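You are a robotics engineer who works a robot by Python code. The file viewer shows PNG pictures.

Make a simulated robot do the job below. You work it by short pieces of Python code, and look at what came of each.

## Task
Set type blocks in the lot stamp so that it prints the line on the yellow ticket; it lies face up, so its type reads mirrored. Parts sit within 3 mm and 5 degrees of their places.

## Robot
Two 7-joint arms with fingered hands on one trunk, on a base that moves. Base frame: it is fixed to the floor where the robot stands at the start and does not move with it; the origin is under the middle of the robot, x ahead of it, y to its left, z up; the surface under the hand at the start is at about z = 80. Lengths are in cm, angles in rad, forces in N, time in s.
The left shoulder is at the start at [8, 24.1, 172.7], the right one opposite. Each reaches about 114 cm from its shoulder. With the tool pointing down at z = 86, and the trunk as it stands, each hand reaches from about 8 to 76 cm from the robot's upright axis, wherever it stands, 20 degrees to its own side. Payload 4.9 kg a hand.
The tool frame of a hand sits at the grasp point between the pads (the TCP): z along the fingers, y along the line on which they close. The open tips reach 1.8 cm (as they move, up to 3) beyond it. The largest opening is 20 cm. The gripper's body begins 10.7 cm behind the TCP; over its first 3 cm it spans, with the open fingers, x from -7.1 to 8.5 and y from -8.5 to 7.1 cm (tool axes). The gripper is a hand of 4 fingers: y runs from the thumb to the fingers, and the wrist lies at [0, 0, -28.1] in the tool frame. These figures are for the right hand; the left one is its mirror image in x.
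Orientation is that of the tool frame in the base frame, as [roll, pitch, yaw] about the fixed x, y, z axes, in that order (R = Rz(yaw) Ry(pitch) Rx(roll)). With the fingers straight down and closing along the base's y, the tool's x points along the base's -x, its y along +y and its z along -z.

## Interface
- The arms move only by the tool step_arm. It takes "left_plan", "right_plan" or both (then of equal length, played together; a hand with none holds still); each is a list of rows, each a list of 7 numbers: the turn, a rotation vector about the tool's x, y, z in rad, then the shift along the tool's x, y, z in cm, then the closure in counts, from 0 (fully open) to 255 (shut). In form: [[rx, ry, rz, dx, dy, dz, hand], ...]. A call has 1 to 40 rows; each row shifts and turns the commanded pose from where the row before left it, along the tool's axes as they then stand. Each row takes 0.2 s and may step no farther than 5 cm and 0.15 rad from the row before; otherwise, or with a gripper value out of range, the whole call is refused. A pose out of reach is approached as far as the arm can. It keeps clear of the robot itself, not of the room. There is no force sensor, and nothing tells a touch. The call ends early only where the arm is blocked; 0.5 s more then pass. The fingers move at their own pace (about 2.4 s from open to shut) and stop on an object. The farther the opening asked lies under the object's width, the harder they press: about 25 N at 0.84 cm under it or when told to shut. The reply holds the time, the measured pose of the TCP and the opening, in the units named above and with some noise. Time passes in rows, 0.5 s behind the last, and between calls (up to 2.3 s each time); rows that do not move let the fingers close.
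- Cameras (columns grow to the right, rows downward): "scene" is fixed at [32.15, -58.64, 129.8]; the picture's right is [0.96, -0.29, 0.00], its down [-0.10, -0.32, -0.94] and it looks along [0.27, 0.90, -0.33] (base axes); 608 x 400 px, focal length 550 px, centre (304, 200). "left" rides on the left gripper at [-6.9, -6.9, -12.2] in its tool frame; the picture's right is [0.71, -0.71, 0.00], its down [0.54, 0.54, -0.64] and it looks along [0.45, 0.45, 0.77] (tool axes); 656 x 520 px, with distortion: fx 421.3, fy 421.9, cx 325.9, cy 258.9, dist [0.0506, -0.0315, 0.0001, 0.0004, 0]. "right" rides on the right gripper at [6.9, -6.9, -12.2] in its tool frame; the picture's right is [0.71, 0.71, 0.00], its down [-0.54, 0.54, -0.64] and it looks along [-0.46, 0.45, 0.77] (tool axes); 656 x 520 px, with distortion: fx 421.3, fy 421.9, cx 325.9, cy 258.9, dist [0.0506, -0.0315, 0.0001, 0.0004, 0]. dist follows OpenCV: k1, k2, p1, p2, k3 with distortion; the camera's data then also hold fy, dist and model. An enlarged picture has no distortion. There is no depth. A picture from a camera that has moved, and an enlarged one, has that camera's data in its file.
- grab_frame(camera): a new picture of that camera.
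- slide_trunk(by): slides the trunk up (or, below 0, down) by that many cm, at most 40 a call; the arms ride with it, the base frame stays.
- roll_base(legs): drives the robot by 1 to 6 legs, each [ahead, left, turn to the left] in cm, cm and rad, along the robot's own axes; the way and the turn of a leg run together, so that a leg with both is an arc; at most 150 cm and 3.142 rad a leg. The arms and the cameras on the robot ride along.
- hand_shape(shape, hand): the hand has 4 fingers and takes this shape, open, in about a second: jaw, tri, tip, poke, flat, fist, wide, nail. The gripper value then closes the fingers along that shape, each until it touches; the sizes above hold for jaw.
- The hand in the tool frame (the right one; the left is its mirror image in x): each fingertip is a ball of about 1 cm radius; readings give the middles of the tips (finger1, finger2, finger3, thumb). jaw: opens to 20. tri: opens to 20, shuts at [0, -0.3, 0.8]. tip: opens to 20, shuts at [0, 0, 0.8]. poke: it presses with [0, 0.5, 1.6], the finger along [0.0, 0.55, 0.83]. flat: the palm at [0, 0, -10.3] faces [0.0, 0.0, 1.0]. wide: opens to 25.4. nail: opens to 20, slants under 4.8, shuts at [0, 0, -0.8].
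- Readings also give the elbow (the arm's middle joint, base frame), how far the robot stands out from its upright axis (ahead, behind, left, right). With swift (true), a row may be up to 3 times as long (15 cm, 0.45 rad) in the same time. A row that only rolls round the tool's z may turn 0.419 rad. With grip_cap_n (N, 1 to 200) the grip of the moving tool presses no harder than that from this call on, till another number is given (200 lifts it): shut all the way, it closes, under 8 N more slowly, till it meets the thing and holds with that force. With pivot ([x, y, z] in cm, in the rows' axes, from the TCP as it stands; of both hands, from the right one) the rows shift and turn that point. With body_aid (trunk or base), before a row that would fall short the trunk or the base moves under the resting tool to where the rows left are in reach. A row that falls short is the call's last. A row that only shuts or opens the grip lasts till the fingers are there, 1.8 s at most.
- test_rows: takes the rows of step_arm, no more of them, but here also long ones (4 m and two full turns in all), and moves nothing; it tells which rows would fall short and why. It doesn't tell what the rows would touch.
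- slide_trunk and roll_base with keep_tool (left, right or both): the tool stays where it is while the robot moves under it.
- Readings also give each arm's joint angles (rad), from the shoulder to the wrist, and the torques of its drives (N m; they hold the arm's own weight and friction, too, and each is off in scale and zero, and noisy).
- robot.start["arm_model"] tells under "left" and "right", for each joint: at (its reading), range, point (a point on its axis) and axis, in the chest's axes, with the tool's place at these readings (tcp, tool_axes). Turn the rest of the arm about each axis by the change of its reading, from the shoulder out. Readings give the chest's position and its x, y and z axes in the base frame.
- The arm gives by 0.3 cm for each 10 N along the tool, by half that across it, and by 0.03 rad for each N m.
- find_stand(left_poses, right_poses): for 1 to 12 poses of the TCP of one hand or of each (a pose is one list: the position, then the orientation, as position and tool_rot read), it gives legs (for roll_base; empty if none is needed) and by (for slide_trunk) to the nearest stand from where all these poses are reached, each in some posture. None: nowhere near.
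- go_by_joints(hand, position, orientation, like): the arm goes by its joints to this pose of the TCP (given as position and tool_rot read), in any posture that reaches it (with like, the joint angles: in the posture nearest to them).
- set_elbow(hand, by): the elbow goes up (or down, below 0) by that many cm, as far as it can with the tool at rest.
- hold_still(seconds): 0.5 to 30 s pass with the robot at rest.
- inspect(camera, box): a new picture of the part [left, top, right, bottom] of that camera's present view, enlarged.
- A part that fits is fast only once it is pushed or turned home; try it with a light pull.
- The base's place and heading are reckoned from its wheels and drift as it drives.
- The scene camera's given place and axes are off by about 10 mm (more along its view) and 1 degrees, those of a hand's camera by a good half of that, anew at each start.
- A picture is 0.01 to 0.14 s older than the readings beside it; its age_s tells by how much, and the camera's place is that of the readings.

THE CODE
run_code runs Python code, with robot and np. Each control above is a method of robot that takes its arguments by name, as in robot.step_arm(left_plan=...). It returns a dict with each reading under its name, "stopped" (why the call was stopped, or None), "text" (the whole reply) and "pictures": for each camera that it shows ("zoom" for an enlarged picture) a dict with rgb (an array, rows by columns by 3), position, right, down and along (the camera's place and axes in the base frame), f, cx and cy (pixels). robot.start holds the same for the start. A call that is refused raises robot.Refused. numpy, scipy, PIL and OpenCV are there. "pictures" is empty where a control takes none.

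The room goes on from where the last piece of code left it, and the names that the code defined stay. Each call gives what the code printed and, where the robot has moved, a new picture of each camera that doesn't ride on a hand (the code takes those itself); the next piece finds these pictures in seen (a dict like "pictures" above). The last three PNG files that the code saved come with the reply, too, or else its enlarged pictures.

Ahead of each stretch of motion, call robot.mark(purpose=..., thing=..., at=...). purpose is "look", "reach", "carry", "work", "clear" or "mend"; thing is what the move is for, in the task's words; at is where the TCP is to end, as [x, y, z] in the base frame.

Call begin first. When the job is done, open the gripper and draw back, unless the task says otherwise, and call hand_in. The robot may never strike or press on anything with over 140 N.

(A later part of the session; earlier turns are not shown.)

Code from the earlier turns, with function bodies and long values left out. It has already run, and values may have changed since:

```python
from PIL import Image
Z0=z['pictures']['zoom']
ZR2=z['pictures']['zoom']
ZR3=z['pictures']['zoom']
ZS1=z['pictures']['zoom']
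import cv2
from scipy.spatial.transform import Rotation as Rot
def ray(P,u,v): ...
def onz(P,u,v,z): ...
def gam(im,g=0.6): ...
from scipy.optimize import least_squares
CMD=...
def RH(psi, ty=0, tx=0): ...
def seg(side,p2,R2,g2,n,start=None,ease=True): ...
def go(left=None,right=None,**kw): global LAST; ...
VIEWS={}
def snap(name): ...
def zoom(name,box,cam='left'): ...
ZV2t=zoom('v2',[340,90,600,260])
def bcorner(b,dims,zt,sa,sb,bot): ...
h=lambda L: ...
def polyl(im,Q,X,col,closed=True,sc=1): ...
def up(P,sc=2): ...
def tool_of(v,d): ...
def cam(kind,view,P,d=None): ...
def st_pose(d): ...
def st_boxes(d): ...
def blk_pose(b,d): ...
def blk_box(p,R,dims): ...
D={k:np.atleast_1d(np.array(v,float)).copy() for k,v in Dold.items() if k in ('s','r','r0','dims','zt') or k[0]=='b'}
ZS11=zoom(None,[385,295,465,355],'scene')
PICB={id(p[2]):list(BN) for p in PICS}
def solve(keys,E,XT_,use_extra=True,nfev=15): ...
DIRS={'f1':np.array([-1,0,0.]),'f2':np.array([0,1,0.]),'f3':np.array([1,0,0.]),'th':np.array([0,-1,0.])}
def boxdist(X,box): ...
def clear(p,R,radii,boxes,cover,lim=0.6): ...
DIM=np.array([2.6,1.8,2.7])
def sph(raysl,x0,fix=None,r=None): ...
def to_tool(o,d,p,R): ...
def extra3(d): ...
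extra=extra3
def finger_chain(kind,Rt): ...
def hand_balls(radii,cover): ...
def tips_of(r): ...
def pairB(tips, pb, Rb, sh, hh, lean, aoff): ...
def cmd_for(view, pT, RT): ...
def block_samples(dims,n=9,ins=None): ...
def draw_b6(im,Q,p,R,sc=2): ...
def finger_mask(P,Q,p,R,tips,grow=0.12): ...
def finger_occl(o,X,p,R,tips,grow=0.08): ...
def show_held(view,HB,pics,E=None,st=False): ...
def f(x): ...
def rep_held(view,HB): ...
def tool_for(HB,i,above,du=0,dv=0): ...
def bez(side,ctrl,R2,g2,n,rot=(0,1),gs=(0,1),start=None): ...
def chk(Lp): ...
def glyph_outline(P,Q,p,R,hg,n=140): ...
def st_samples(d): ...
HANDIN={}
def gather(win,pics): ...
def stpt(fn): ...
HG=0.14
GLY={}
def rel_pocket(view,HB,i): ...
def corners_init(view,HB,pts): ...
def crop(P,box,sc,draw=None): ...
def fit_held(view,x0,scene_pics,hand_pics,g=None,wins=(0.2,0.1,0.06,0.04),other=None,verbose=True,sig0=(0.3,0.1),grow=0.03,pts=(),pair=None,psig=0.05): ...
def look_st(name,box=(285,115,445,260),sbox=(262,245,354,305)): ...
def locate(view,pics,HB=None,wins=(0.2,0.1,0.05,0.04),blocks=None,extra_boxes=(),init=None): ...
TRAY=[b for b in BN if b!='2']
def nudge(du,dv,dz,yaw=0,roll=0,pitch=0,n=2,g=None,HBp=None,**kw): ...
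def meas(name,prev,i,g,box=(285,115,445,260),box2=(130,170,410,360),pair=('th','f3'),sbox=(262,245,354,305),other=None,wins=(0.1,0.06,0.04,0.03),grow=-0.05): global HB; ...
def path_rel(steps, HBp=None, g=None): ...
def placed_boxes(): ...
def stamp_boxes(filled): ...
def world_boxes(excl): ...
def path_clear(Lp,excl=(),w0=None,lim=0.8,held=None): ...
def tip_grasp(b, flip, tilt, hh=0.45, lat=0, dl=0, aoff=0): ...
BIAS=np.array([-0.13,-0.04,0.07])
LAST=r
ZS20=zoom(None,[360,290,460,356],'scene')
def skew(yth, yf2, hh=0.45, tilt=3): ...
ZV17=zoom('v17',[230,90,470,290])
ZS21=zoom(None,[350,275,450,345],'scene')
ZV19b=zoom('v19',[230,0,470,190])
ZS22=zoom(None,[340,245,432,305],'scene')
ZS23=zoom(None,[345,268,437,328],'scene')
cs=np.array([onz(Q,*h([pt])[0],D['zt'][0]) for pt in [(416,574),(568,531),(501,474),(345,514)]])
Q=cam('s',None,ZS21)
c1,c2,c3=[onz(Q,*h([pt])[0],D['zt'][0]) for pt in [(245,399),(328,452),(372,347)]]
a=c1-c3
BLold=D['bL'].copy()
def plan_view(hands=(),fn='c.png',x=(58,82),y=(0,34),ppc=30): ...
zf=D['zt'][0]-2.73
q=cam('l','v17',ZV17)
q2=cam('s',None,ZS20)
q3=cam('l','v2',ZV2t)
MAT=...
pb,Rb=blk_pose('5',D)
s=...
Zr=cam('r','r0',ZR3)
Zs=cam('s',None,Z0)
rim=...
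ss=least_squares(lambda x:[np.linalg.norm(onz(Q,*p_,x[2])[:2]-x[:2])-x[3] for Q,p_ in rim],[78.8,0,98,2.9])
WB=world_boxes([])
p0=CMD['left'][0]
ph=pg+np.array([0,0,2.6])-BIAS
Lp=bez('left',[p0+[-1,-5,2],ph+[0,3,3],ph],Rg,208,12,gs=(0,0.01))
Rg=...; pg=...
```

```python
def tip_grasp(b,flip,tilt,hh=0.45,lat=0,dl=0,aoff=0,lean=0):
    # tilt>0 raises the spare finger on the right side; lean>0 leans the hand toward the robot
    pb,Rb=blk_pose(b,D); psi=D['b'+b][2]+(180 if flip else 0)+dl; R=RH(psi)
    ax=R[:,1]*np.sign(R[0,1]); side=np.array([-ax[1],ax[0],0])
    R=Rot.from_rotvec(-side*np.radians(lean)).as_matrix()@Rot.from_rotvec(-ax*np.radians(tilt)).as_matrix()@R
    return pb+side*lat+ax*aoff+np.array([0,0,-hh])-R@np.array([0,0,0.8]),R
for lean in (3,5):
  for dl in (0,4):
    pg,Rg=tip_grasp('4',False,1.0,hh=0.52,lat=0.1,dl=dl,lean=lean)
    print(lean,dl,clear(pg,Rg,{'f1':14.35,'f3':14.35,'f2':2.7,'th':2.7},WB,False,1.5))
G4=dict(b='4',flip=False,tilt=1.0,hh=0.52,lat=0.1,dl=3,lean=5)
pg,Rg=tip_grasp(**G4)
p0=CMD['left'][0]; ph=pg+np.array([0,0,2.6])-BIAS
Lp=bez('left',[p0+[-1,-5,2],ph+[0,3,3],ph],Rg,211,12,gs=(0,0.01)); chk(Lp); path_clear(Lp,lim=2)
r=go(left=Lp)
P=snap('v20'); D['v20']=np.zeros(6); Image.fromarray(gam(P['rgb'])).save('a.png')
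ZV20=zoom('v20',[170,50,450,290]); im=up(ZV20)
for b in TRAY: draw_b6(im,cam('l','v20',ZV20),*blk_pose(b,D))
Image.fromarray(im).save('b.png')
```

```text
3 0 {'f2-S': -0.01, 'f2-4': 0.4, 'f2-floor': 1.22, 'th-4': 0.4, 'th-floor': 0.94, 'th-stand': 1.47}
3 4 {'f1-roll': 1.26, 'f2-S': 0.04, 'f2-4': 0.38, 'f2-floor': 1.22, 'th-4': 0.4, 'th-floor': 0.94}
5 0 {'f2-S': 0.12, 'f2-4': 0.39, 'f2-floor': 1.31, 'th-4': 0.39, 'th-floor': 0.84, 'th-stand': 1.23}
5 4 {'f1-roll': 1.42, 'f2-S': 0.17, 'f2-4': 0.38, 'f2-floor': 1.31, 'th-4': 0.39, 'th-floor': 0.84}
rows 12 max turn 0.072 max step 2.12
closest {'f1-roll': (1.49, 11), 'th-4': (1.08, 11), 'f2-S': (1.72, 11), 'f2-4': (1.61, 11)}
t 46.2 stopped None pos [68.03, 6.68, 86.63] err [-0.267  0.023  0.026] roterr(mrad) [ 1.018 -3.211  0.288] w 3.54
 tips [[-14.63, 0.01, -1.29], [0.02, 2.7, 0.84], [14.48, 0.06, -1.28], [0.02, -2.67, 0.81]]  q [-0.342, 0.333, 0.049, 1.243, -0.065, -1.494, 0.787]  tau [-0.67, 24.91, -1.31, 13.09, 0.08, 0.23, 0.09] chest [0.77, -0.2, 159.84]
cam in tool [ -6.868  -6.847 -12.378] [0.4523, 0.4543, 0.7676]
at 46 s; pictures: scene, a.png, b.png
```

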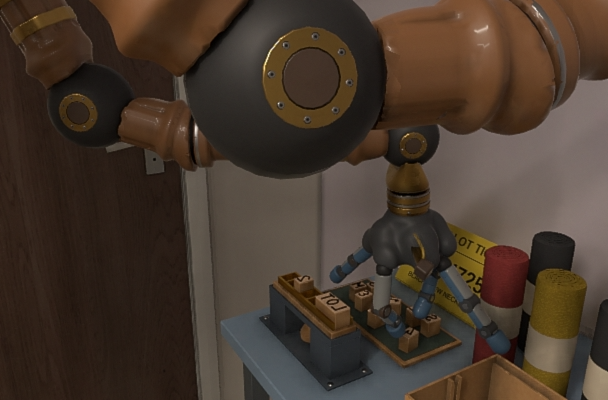

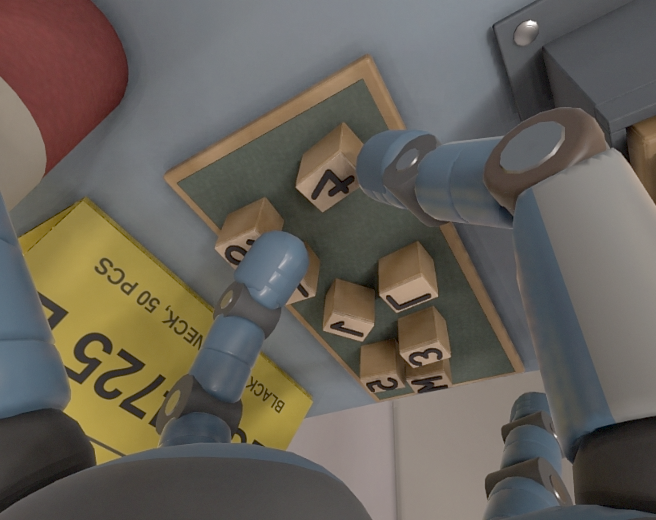

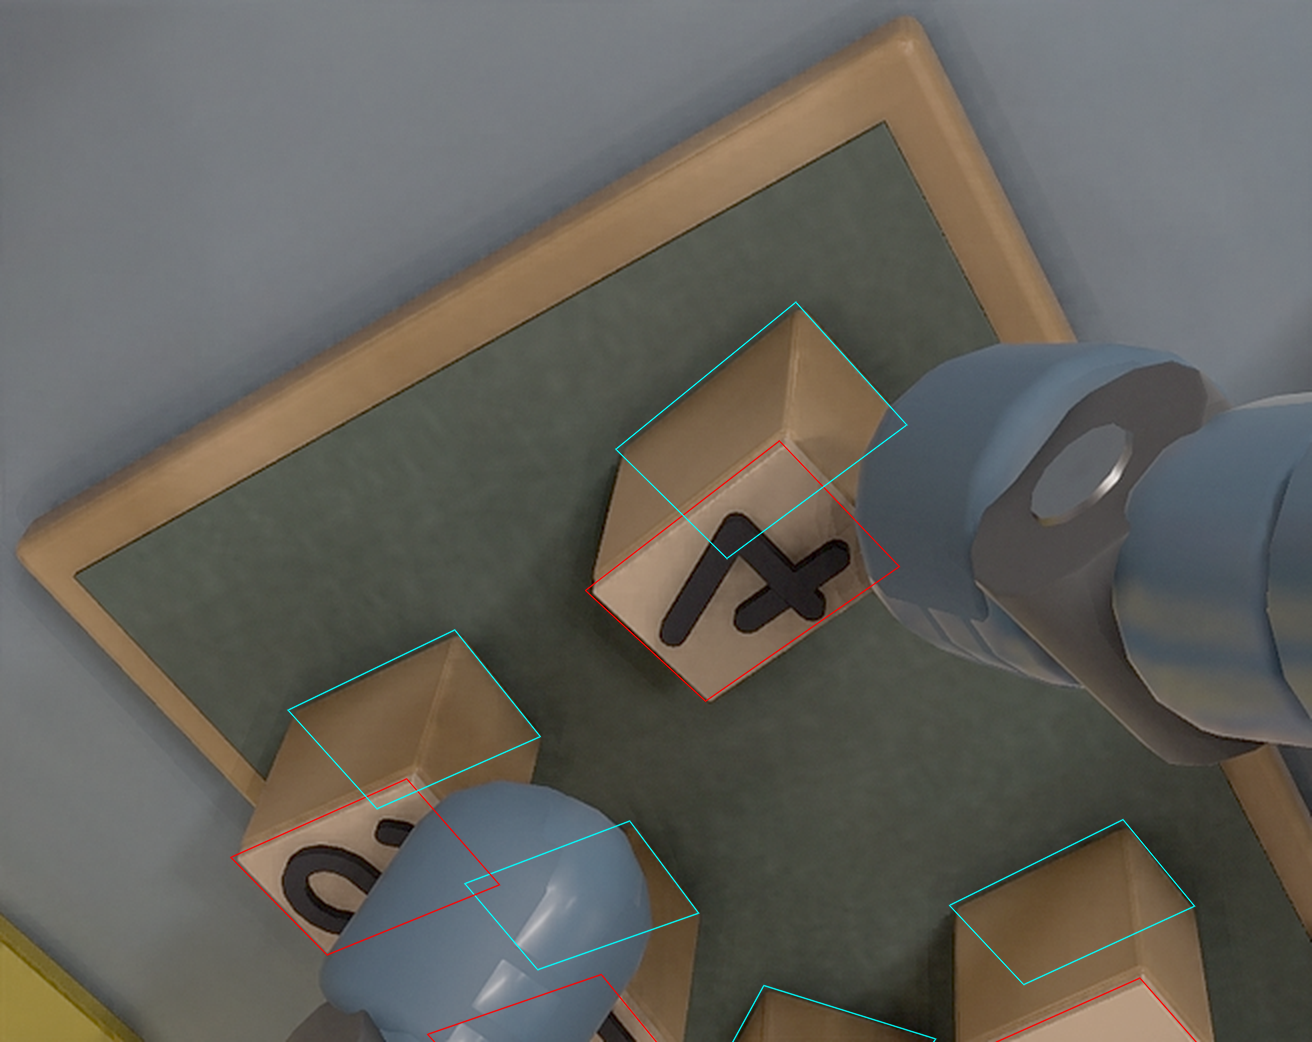

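```python
ZV20b=zoom('v20',[310,230,470,400]); ZV20c=zoom('v20',[275,110,385,220])
locate('v20',[(ZV20,'b'),(ZV20b,'b'),(ZV20c,'b')],None,init='v19',wins=(0.2,0.1,0.05))
E=gather(0.05,[('l','v20',ZV20,'b'),('l','v20',ZV20b,'b'),('l','v20',ZV20c,'b'),('s',None,ZS11,'b')]); E=[e for e in E if e[0]=='l' or e[3]=='b4']
s=solve(['v20','b4'],E,[],use_extra=False); print(s.cost,D['b4'])
GLY['4']=glyph_outline(ZV20c,cam('l','v20',ZV20c),*blk_pose('4',D),HG,200)
# the red roll's outline from this view
q=cam('l','v20',VIEWS['v20']['P'])
side=[(q,p_) for p_ in [(110,114),(80,142),(50,172),(20,204)]]+[(cam('s',None,Z0),p_) for p_ in [(511,130),(503,210),(493,300),(597,135),(590,200)]]+[(Zr,p_) for p_ in [(30,170),(42,30),(222,170),(214,40)]]
def f(x):
    o_=[]
    for Q,p_ in side:
        o,d=ray(Q,*p_); n=np.array([-d[1],d[0]]); n/=np.linalg.norm(n); o_.append(abs(n@(x[:2]-o[:2]))-x[2])
    return o_
ss=least_squares(f,[78.5,-0.5,2.9]); print('roll',ss.x,ss.fun); ROLL=np.array([ss.x[0],ss.x[1],99.3,ss.x[2]+0.1])
pg,Rg=tip_grasp(**G4); WB=world_boxes([]); print(clear(pg,Rg,{'f1':14.6,'f3':14.5,'f2':2.7,'th':2.7},WB,False,1.5))
pc,Rc=cmd_for('v20',pg+np.array([0,0,0.03]),Rg)
Lp=seg('left',pc,Rc,211,4)
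r=go(left=Lp)
P=snap('v21'); D['v21']=np.zeros(6); ZV21=zoom('v21',[200,100,440,310])
locate('v21',[(ZV21,'b')],None,init='v20',wins=(0.2,0.1,0.05))
pT,RT=tool_of('v21',D); pb,Rb=blk_pose('4',D)
for k in ('f2','th'): print(k,Rb.T@(pT+RT@tips_of(LAST)[k]-pb))
im=up(ZV21)
for b in TRAY: draw_b6(im,cam('l','v21',ZV21),*blk_pose(b,D))
Image.fromarray(im).save('a.png')
```

```text
locate 26.9 [('b1', 10), ('bL', 30), ('b7', 12), ('bS', 37), ('b4', 41), ('b5', 53), ('bM', 29), ('b3', 59), ('b1', 55), ('bL', 54), ('b7', 23), ('bS', 7), ('b4', 45)] d [ 0.047 -0.024 -0.011] [-2.135 -0.396  0.405] true-cmd [-0.208 -0.004  0.086] [-1.822 -2.966 -0.838]
23.081045039101223 [68.268  6.533 24.94 ]
roll [78.534 -0.574  2.838] [-0.003 -0.026  0.002  0.068  0.072 -0.048 -0.12  -0.161  0.021  0.06
  0.08   0.007  0.049]
{'f2-S': 0.16, 'f2-4': 0.38, 'f2-floor': 1.31, 'th-4': 0.39, 'th-floor': 0.84, 'th-stand': 1.42}
t 47.5 stopped None pos [68.14, 6.44, 84.03] err [-0.237 -0.186  0.02 ] roterr(mrad) [ 1.83  -4.42   0.579] w 3.54
 tips [[-14.63, 0.01, -1.29], [0.02, 2.7, 0.84], [14.48, 0.06, -1.28], [0.02, -2.67, 0.81]]  q [-0.34, 0.347, 0.049, 1.157, -0.068, -1.424, 0.791]  tau [-0.61, 24.46, -0.94, 13.4, 0.18, 0.23, 0.05] chest [0.76, -0.2, 159.85]
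cam in tool [ -6.732  -6.777 -12.206] [0.4518, 0.4543, 0.7678]
locate 4.7 [('bL', 18), ('b7', 7), ('bS', 20), ('b4', 52)] d [0.043 0.038 0.061] [-0.524 -0.346  0.499] true-cmd [-0.172 -0.076  0.066] [-0.118 -5.404  0.831]
f2 [ 2.709  0.199 -0.317]
th [-2.634 -0.093 -0.767]
at 47 s; pictures: scene, a.png
```

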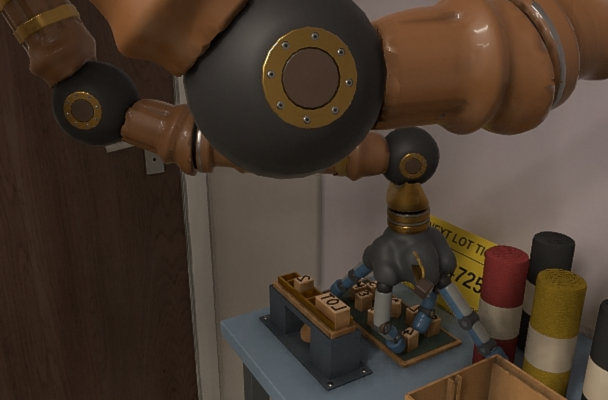

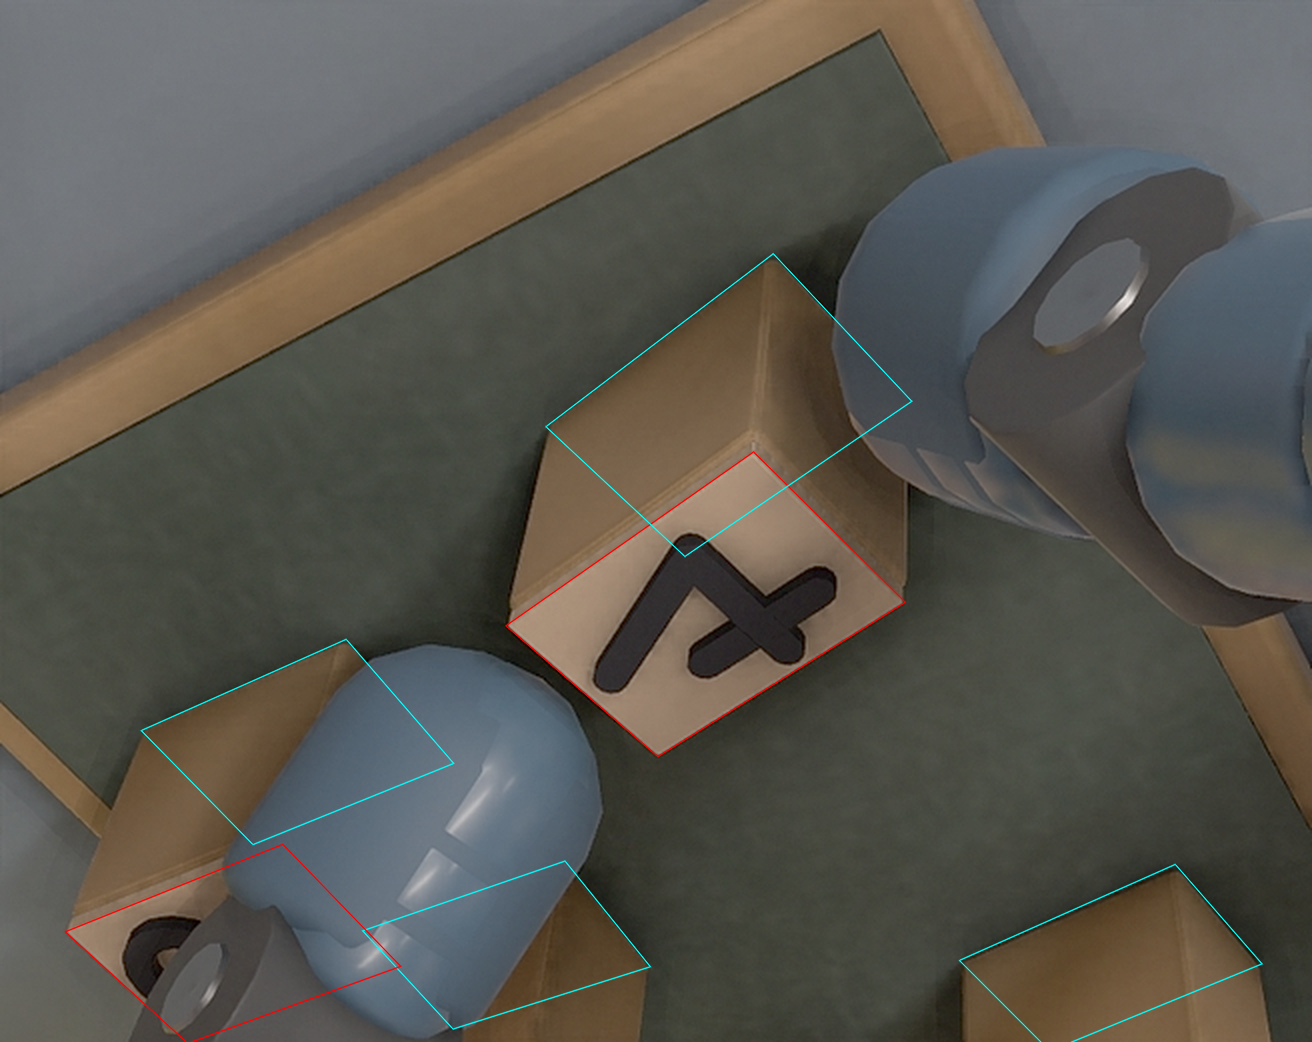

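```python
G4b=dict(G4); G4b.update(lean=2,dl=1,lat=0.05,hh=0.55)
pg,Rg=tip_grasp(**G4b); pc,Rc=cmd_for('v21',pg,Rg)
Lp=seg('left',pc,Rc,229,3); Lp=[(a,b,229) for a,b,c in Lp]+[(pc,Rc,229)]*3
r=go(left=Lp,grip_cap_n=14)
robot.mark(purpose='carry',thing='type block 4',at=[55.1,11.3,91])
P=snap('v22'); D['v22']=np.zeros(6); ZV22=zoom('v22',[250,140,420,280]); Image.fromarray(up(ZV22)).save('a.png')
HB=(Rg.T@(pb-pg),Rg.T@Rb)
HB,E=fit_held('v22',HB,[],[ZV22],'4',wins=(0.25,0.15,0.08,0.04),pair=('th','f2')); rep_held('v22',HB); show_held('v22',HB,[('l',ZV22)],E)
```

```text
t 49.1 stopped None pos [68.43, 6.65, 83.87] err [ 0.043 -0.004 -0.111] roterr(mrad) [0.937 0.014 1.98 ] w 2.47
 tips [[-12.71, 0.01, 0.12], [-0.04, 2.1, 0.68], [12.49, 0.05, 0.27], [0.02, -1.88, 0.72]]  q [-0.323, 0.384, 0.056, 1.105, -0.031, -1.452, 0.73]  tau [-0.59, 25.77, -0.78, 13.13, 0.07, 0.04, 0.11] chest [0.79, -0.2, 159.84]
cam in tool [ -6.86   -6.902 -12.272] [0.4555, 0.453, 0.7664]
held cost 0.7 n [250] sd [0.013 0.014 0.024] [0.193 0.146 0.194]
in tool [-0.049  0.094  0.115] world euler [ 0.191 -0.495 25.067]
  f2 [ 2.017  0.033 -0.522]
  th [-1.961  0.026 -0.648]
at 49 s; pictures: scene, a.png
```

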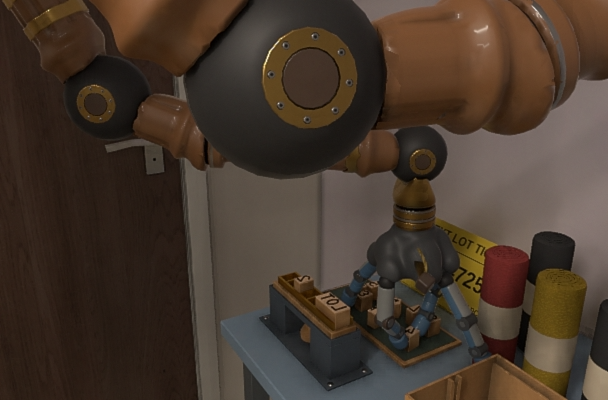

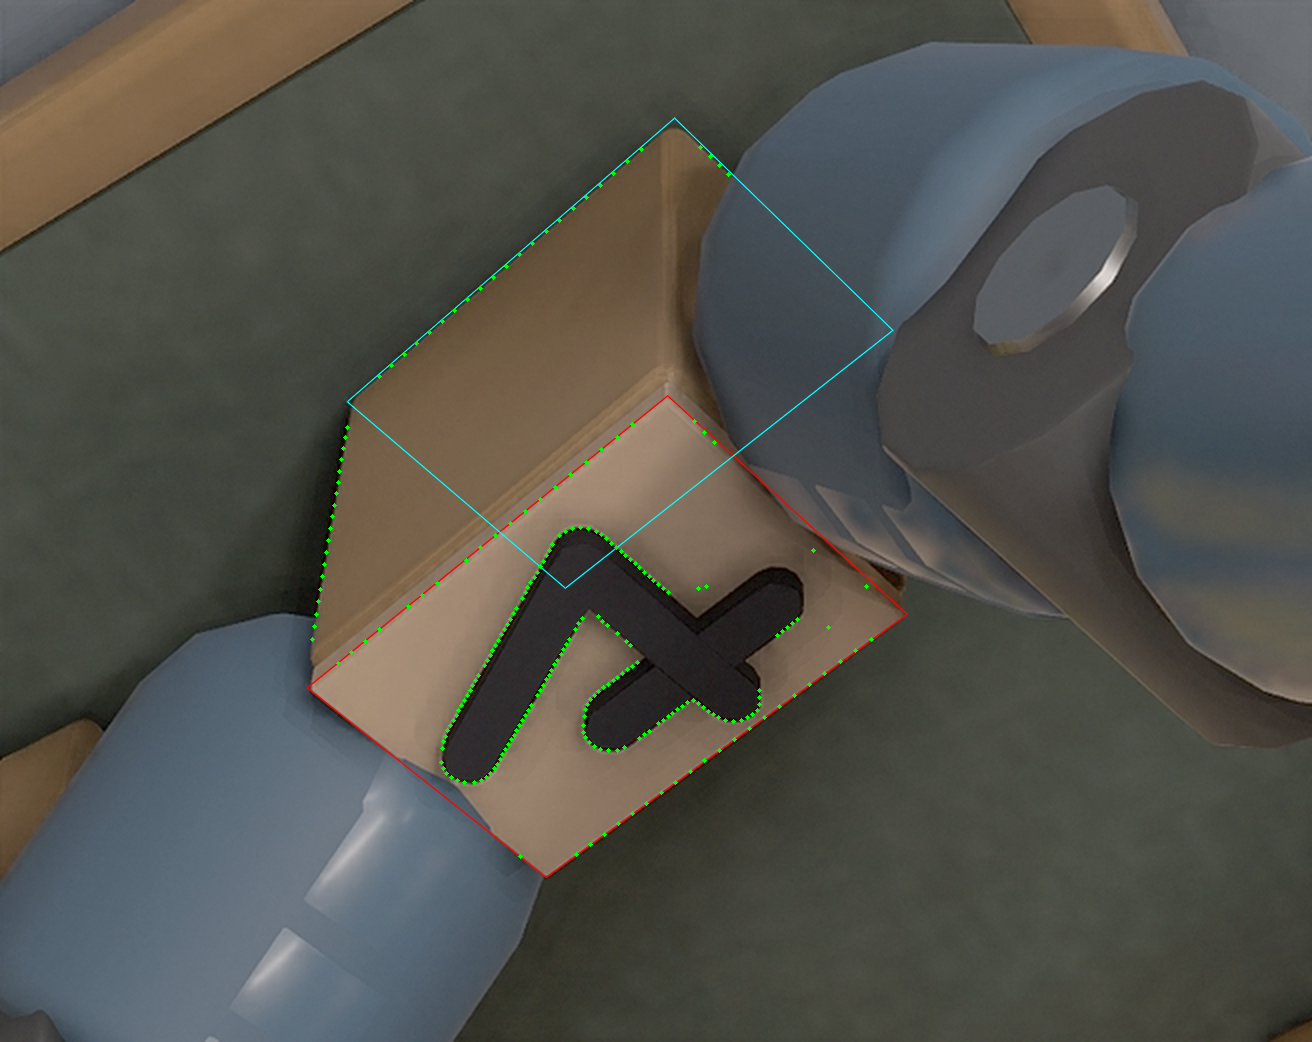

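```python
_hb=hand_balls
def hand_balls(radii,cover):
    out=_hb({k:v for k,v in radii.items() if not(k in('f1','f3') and 11.3<v<=14)},cover)
    for n,Rt in radii.items():
        if n in('f1','f3') and 11.3<Rt<=14:
            e=DIRS[n]; Z=np.array([0,0,1.]); zt=np.interp(Rt,[11,11.85,12.5,13.5,14.35],[0.8,0.47,0.25,-0.36,-1.1])
            ch=[np.array([Rt,zt]),np.array([Rt-np.interp(Rt,[11,14.35],[0.3,1.5]),zt-2.6]),np.array([np.interp(Rt,[11,14.35],[8.8,10.3]),-6.0]),np.array([5.5,-10.5])]; L=[]
            for a,b in zip(ch,ch[1:]):
                for t in np.linspace(0,1,6): q=a+(b-a)*t; L.append((e*q[0]+Z*q[1],1.4 if cover else 1.0))
            out[n]=L
    return out
def path_clear(Lp,excl=(),w0=None,lim=0.8,held=None,spare=(14.5,)):
    B=world_boxes(excl); w=w0 if w0 is not None else 20*(1-CMD['left'][2]/255); worst={}
    for j,(p,R,g) in enumerate(Lp):
        wt=20*(1-g/255); w=w+np.clip(wt-w,-1.5,1.5) if held is None else 2.3
        for sp in spare:
            for k,v in clear(p,R,{'f1':sp,'f3':sp,'f2':w/2+1,'th':w/2+1},B,False,lim).items():
                if v<worst.get(k,(9,))[0]: worst[k]=(v,j)
        if held is not None:
            cs=np.array([[a*1.3,b*0.9,z] for a in(1,0,-1) for b in (1,0,-1) for z in (-2.73,-1.8)]); X=p+(held[0]+cs@held[1].T)@R.T
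            for k,b in B.items():
                v=round(float((boxdist(X,b) if not callable(b) else b(X)).min()),2)
                if k!='floor' and v<lim and v<worst.get('blk-'+k,(9,))[0]: worst['blk-'+k]=(v,j)
    print('closest',worst)
TRAY.remove('4')
def tool_for(HB,i,above,du=0,dv=0,roll=0,pitch=0):
    ps,Rs=st_pose(D); Rw=Rs@Rot.from_euler('xy',[roll,pitch],degrees=True).as_matrix()
    pw=ps+Rs@np.array([du,(i-3)*D['sd'][0]+dv,above])+Rw[:,2]*D['dims'][2]
    RT=Rw@HB[1].T; return pw-RT@HB[0],RT
pT,RT=tool_for(HB,1,1.1,dv=0.15,roll=-2); pc=pT-np.array([-0.15,-0.03,0.03]); Rc=RT
p0=CMD['left'][0]
Lp=bez('left',[p0+[0,0,9],p0+[-2,1,14],pc+[2,1,5],pc+[0,0,3],pc],Rc,229,16,rot=(0.2,0.9)); chk(Lp); path_clear(Lp,held=HB,lim=1.5,spare=(12.3,14.5))
print(np.array([x[0] for x in Lp]))
```

```text
rows 16 max turn 0.022 max step 2.1
closest {'f2-S': (0.49, 0), 'f3-3': (1.37, 0), 'blk-LOT': (0.48, 14), 'f2-LOT': (1.24, 15), 'th-LOT': (1.08, 15), 'blk-rails': (1.04, 15)}
[[68.382  6.657 84.673]
 [68.354  6.671 85.667]
 [68.272  6.712 86.943]
 [68.084  6.807 88.463]
 [67.709  6.996 90.162]
 [67.041  7.327 91.933]
 [65.991  7.835 93.601]
 [64.556  8.506 94.973]
 [62.848  9.265 95.923]
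 [61.025 10.019 96.431]
 [59.228 10.689 96.525]
 [57.586 11.209 96.23 ]
 [56.252 11.521 95.557]
 [55.427 11.608 94.598]
 [55.12  11.583 93.657]
 [55.07  11.567 92.967]]
at 49 s; pictures: none, as the robot has not moved
```

```python
Lp=bez('left',[p0+[0,0,8],p0+[-2,1,12.5],pc+[2,1,4],pc+[0,0,2.5],pc],Rc,229,15,rot=(0.2,0.9)); path_clear(Lp,held=HB,lim=1.5,spare=(12.3,14.5))
r=go(left=Lp)
P=snap('v23'); D['v23']=np.zeros(6); Image.fromarray(gam(P['rgb'])).save('a.png')
ZS24=zoom(None,[275,255,367,315],'scene'); Image.fromarray(up(ZS24)).save('b.png')
```

```text
closest {'f2-S': (0.5, 0), 'f3-3': (1.37, 0), 'blk-LOT': (0.48, 13), 'f2-LOT': (1.24, 14), 'th-LOT': (1.08, 14), 'blk-rails': (1.04, 14)}
t 52.5 stopped None pos [54.82, 11.59, 93.09] err [-0.25   0.023  0.123] roterr(mrad) [ 1.52  -1.724 -0.441] w 2.5
 tips [[-11.73, -0.05, 0.58], [-0.04, 2.1, 0.68], [11.54, 0.01, 0.55], [0.02, -1.88, 0.72]]  q [-0.288, 0.035, 0.045, 1.782, 0.035, -1.768, 0.497]  tau [-0.14, 15.16, -0.63, 13.47, 0.29, 0.21, 0.17] chest [0.64, -0.09, 159.82]
cam in tool [ -6.94   -6.812 -12.142] [0.4548, 0.454, 0.7661]
at 52 s; pictures: scene, a.png, b.png
```

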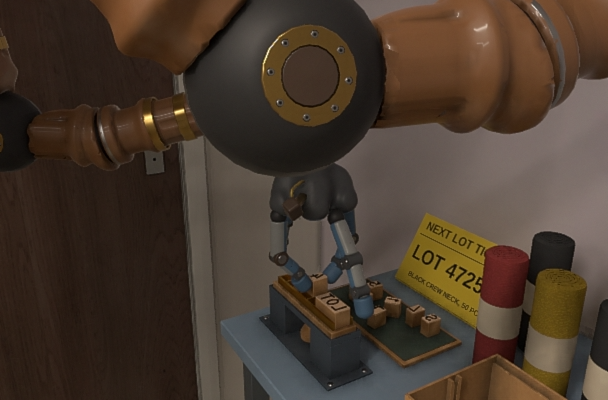

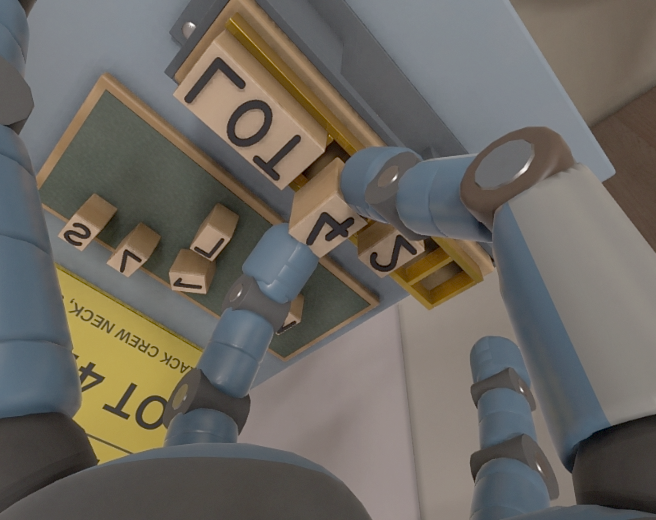

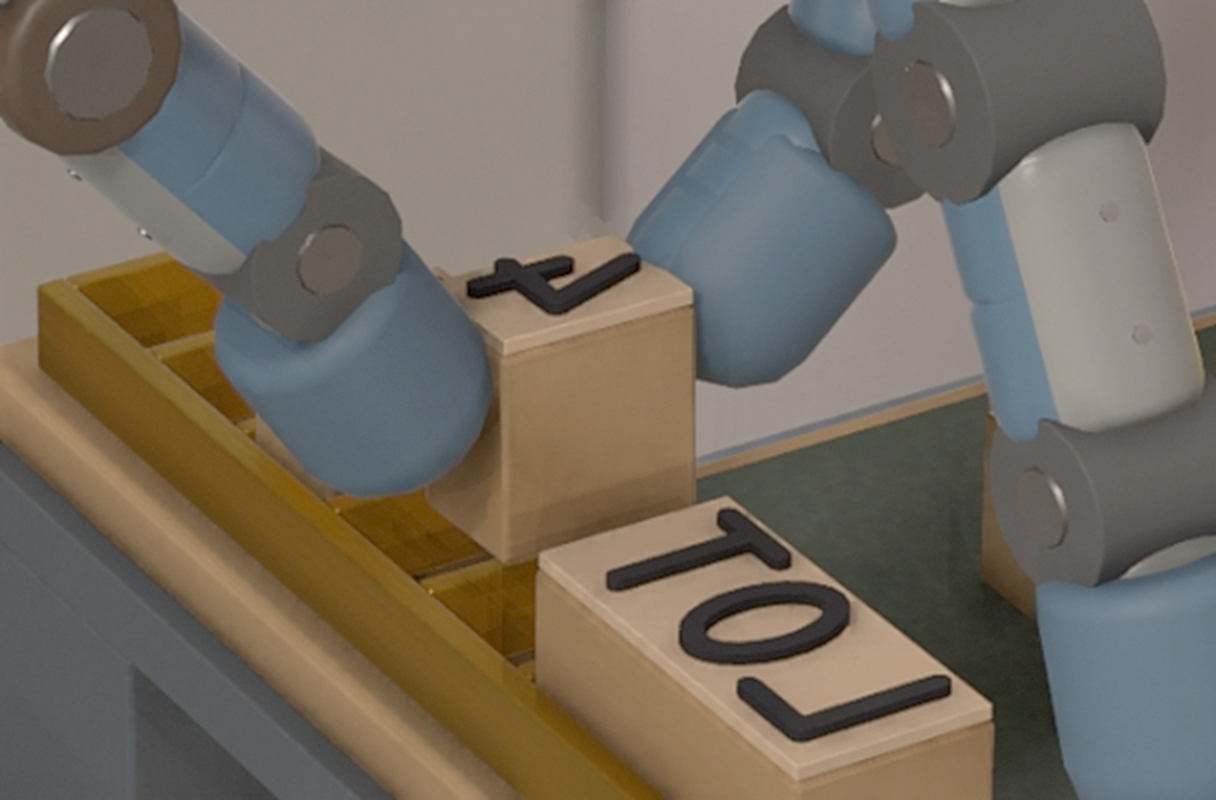

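```python
def rail_boxes():
    p,R=st_pose(D); pitch,dv,W,rt=D['sd'][:4]
    B=[(p+R@np.array([sx*(W+rt)/2,-2.7,-0.525]),R,[rt/2,8.35,0.525]) for sx in (1,-1)]
    B+=[(p+R@np.array([0,(i-2.5)*pitch,-0.525]),R,[W/2,dv/2,0.525]) for i in range(6)]
    return B+st_boxes(D)
def meas(name,prev,i,g,boxes,hbox,sbox,pair=('th','f2'),wins=(0.1,0.06,0.04,0.03),grow=-0.03,fresh=True,fit_st=False):
    global HB
    if fresh: snap(name)
    D[name]=np.zeros(6)
    Z=zoom(name,hbox); ZS=zoom(None,sbox,'scene'); VIEWS[name]['ZS']=ZS; VIEWS[name]['Z']=Z
    pics=[(zoom(name,b),w) for b,w in boxes]; VIEWS[name]['pics']=pics
    if fit_st:
        pT,RT=tool_of(name,D); HANDIN[id(ZS)]=(name,placed_boxes()+[blk_box(pT+RT@HB[0],RT@HB[1],D['dims']+0.4)])
    locate(name,pics+[(Z,'s')],HB,init=prev,extra_boxes=placed_boxes())
    if fit_st:
        so=D['st'].copy()
        for win in (0.06,0.04):
            E=gather(win,[('l',name,P_,w) for P_,w in pics+[(Z,'s')]]+[('s',None,ZS,'s')]); s=solve([name,'st'],E,[],use_extra=False)
        print('stamp shift',D['st']-so,round(s.cost,1))
    HB,E=fit_held(name,HB,[ZS],[Z],g,wins=wins,pair=pair,grow=grow,other=rail_boxes()+placed_boxes(),psig=0.15); rep_held(name,HB); b=rel_pocket(name,HB,i)
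    show_held(name,HB,[('s',ZS),('l',Z)],E,st=True); return b
BX4=[((170,0,380,190),'s'),((340,210,500,320),'s'),((50,180,250,300),'b')]
b=meas('v23','v22',1,'4',BX4,(255,125,415,270),(275,255,367,315),fresh=False,fit_st=True)
```

```text
locate 22.4 [('st', 80), ('st', 85), ('b1', 53), ('bL', 45), ('b7', 59), ('bS', 26), ('st', 29)] d [ 0.004  0.029 -0.042] [-0.784  0.324 -1.389] true-cmd [-0.207  0.034  0.045] [ 1.097 -1.049 -1.994]
stamp shift [-0.021 -0.041  0.035  0.107  0.002  0.001] 21.2
held cost 9.3 n [183, 257] sd [0.005 0.006 0.007] [0.173 0.111 0.181]
in tool [-0.064  0.098  0.085] world euler [-1.99   0.493 13.475]
  f2 [ 2.019  0.042 -0.534]
  th [-1.958  0.046 -0.697]
bottom centre (u,v,above rim) [-0.059  0.219  1.146] angles [-2.023  0.477 -0.011]
at 52 s; pictures: a.png, b.png
```

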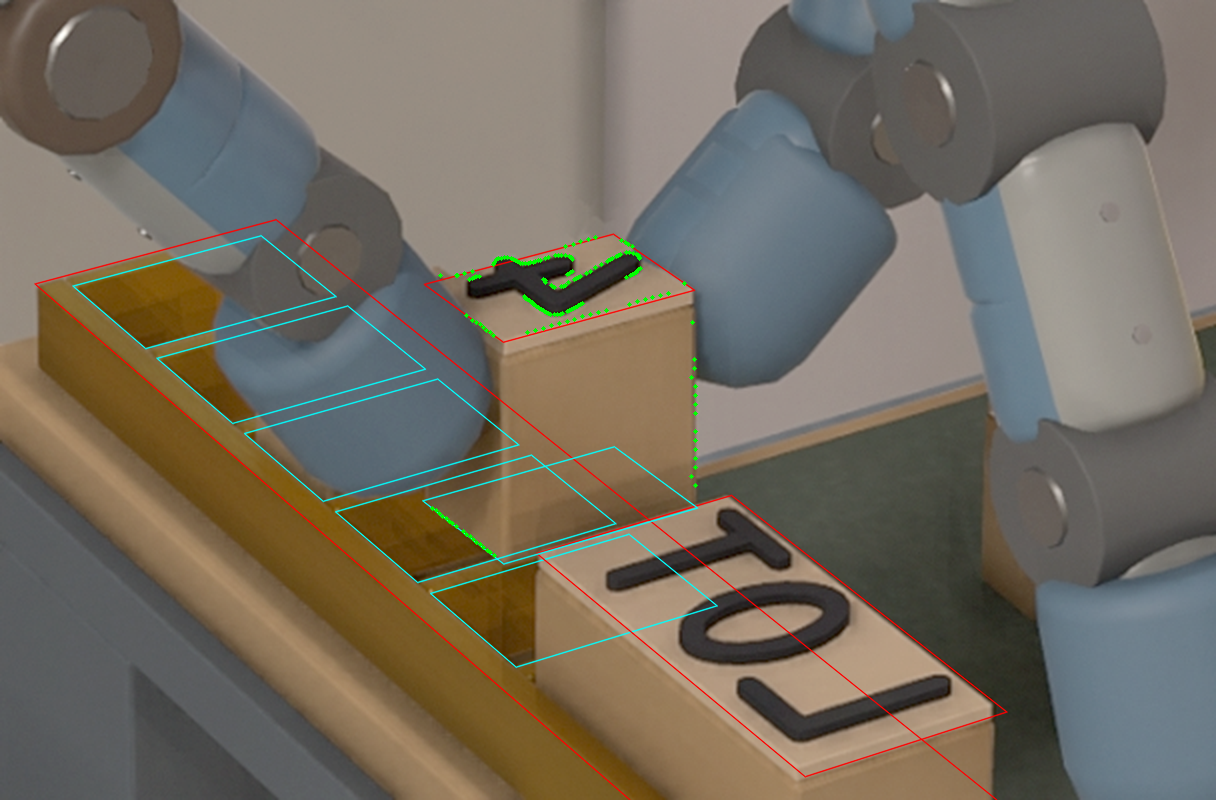

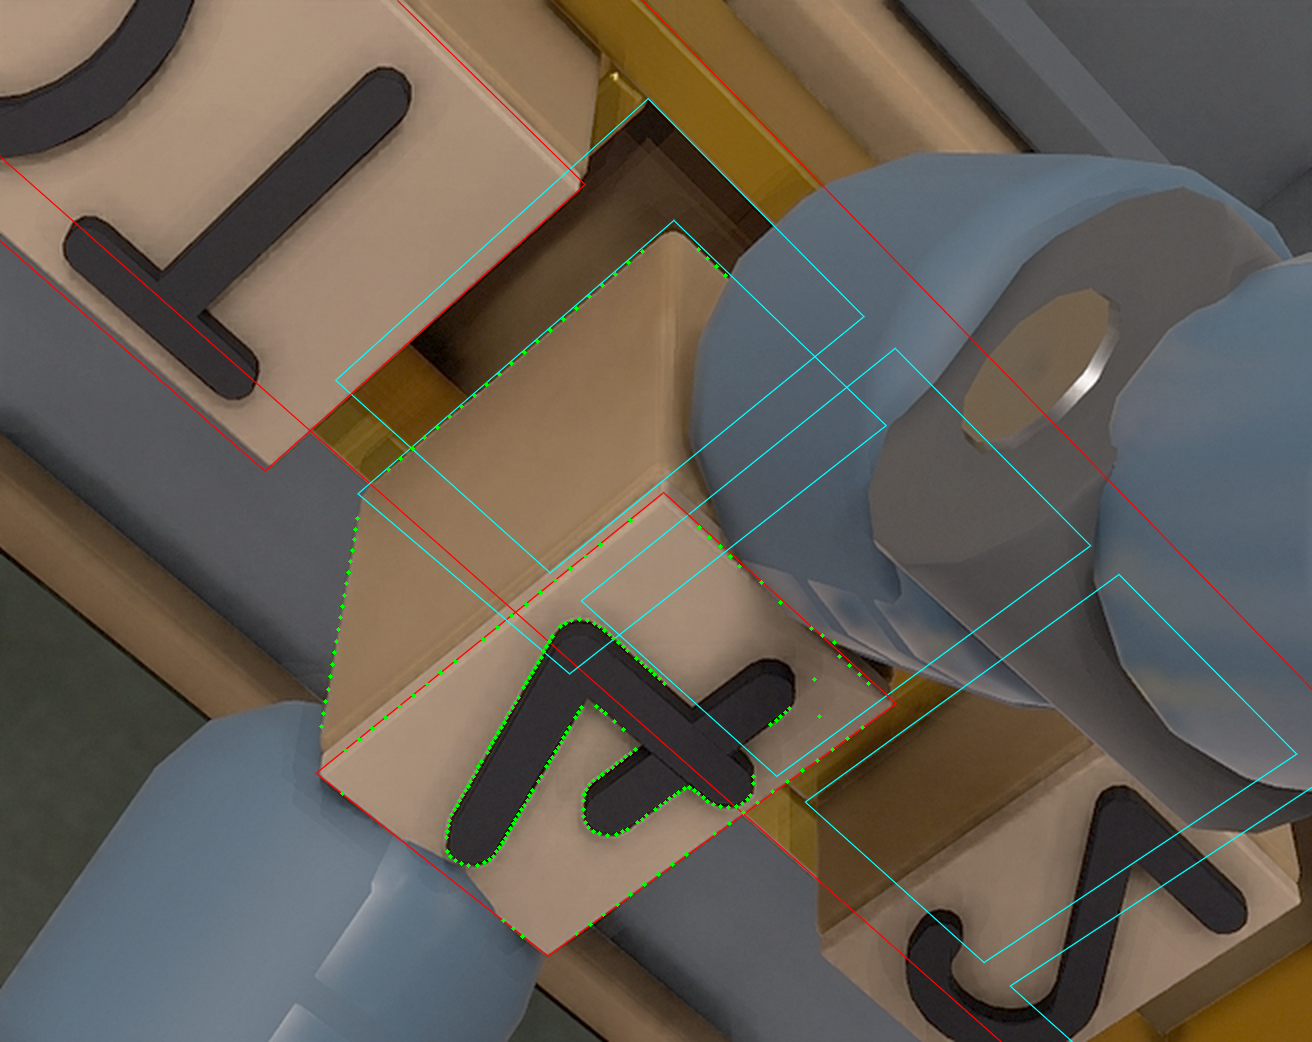

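```python
_sts=st_samples
D['lotA']=np.array([1.24])
def st_samples(d):
    X,T,K=_sts(d); A=d['dims'][0]/2-0.035
    m=np.array([k[0] in('lotx','loty') for k in K]); X[m,0]*=d['lotA'][0]/A
    return X,T,K
_solve=solve
def solve_st(view,E,keys):
    global extra
    old=extra
    extra=lambda d:list((d['sd']-SDF)/np.array([.003,.005,.01,.01,.1,.1,.2,.001,.001]))+[(d['st'][2]-89.045)/0.003,d['st'][4]/0.0003,d['st'][5]/0.0003]
    try: return _solve(keys,E,[],use_extra=True)
    finally: extra=old
SDF=D['sd'].copy(); SDF[4:7]=[1.66,-5.66,-10.97]; D['sd']=SDF.copy(); D['st'][2]=89.045; D['st'][4:]=0
V=VIEWS['v23']; allp=[('l','v23',P_,w) for P_,w in V['pics']+[(V['Z'],'s')]]+[('s',None,V['ZS'],'s')]
for win in (0.06,0.04,0.03):
    E=gather(win,allp); s=solve_st('v23',E,['v23','st','sd','lotA'])
print(s.cost,len(s.fun),D['st'],D['sd'],D['lotA'],D['v23']); SDF=D['sd'].copy()
HB,E=fit_held('v23',HB,[V['ZS']],[V['Z']],'4',wins=(0.05,0.03),pair=('th','f2'),grow=-0.03,other=rail_boxes()+placed_boxes(),psig=0.15); b=rel_pocket('v23',HB,1)
def draw_st(im,Q,d,sc):
    p,R=st_pose(d); pitch,dv,W,rt,lh,l0,l1,dep,r0=d['sd']; end=2.5*pitch+dv/2; A=d['lotA'][0]
    f=lambda L:[p+R@np.array(x) for x in L]
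    polyl(im,Q,f([[W/2+rt,r0,0],[W/2+rt,end,0],[-W/2-rt,end,0],[-W/2-rt,r0,0]]),(255,0,0),False,sc)
    for i in range(5):
        y=(i-2)*pitch; b=(pitch-dv)/2
        polyl(im,Q,f([[W/2,y-b,0],[W/2,y+b,0],[-W/2,y+b,0],[-W/2,y-b,0]]),(0,255,255),True,sc)
    polyl(im,Q,f([[A,l0,lh],[A,l1,lh],[-A,l1,lh],[-A,l0,lh]]),(255,0,0),True,sc)
show_held('v23',HB,[('s',V['ZS']),('l',V['pics'][0][0]),('l',V['pics'][1][0])],None,st=True)
```

```text
16.27433769904924 507 [54.071 15.519 89.045 13.437  0.     0.   ] [  2.184   0.29    2.692   0.378   1.639  -5.682 -10.957   1.05  -11.   ] [1.238] [ 0.004  0.009 -0.035  0.     0.001 -0.001]
held cost 10.0 n [185, 253] sd [0.005 0.006 0.007] [0.178 0.112 0.182]
bottom centre (u,v,above rim) [-0.078  0.187  1.181] angles [-1.946  0.502  0.018]
at 52 s; pictures: a.png, b.png, c.png
```

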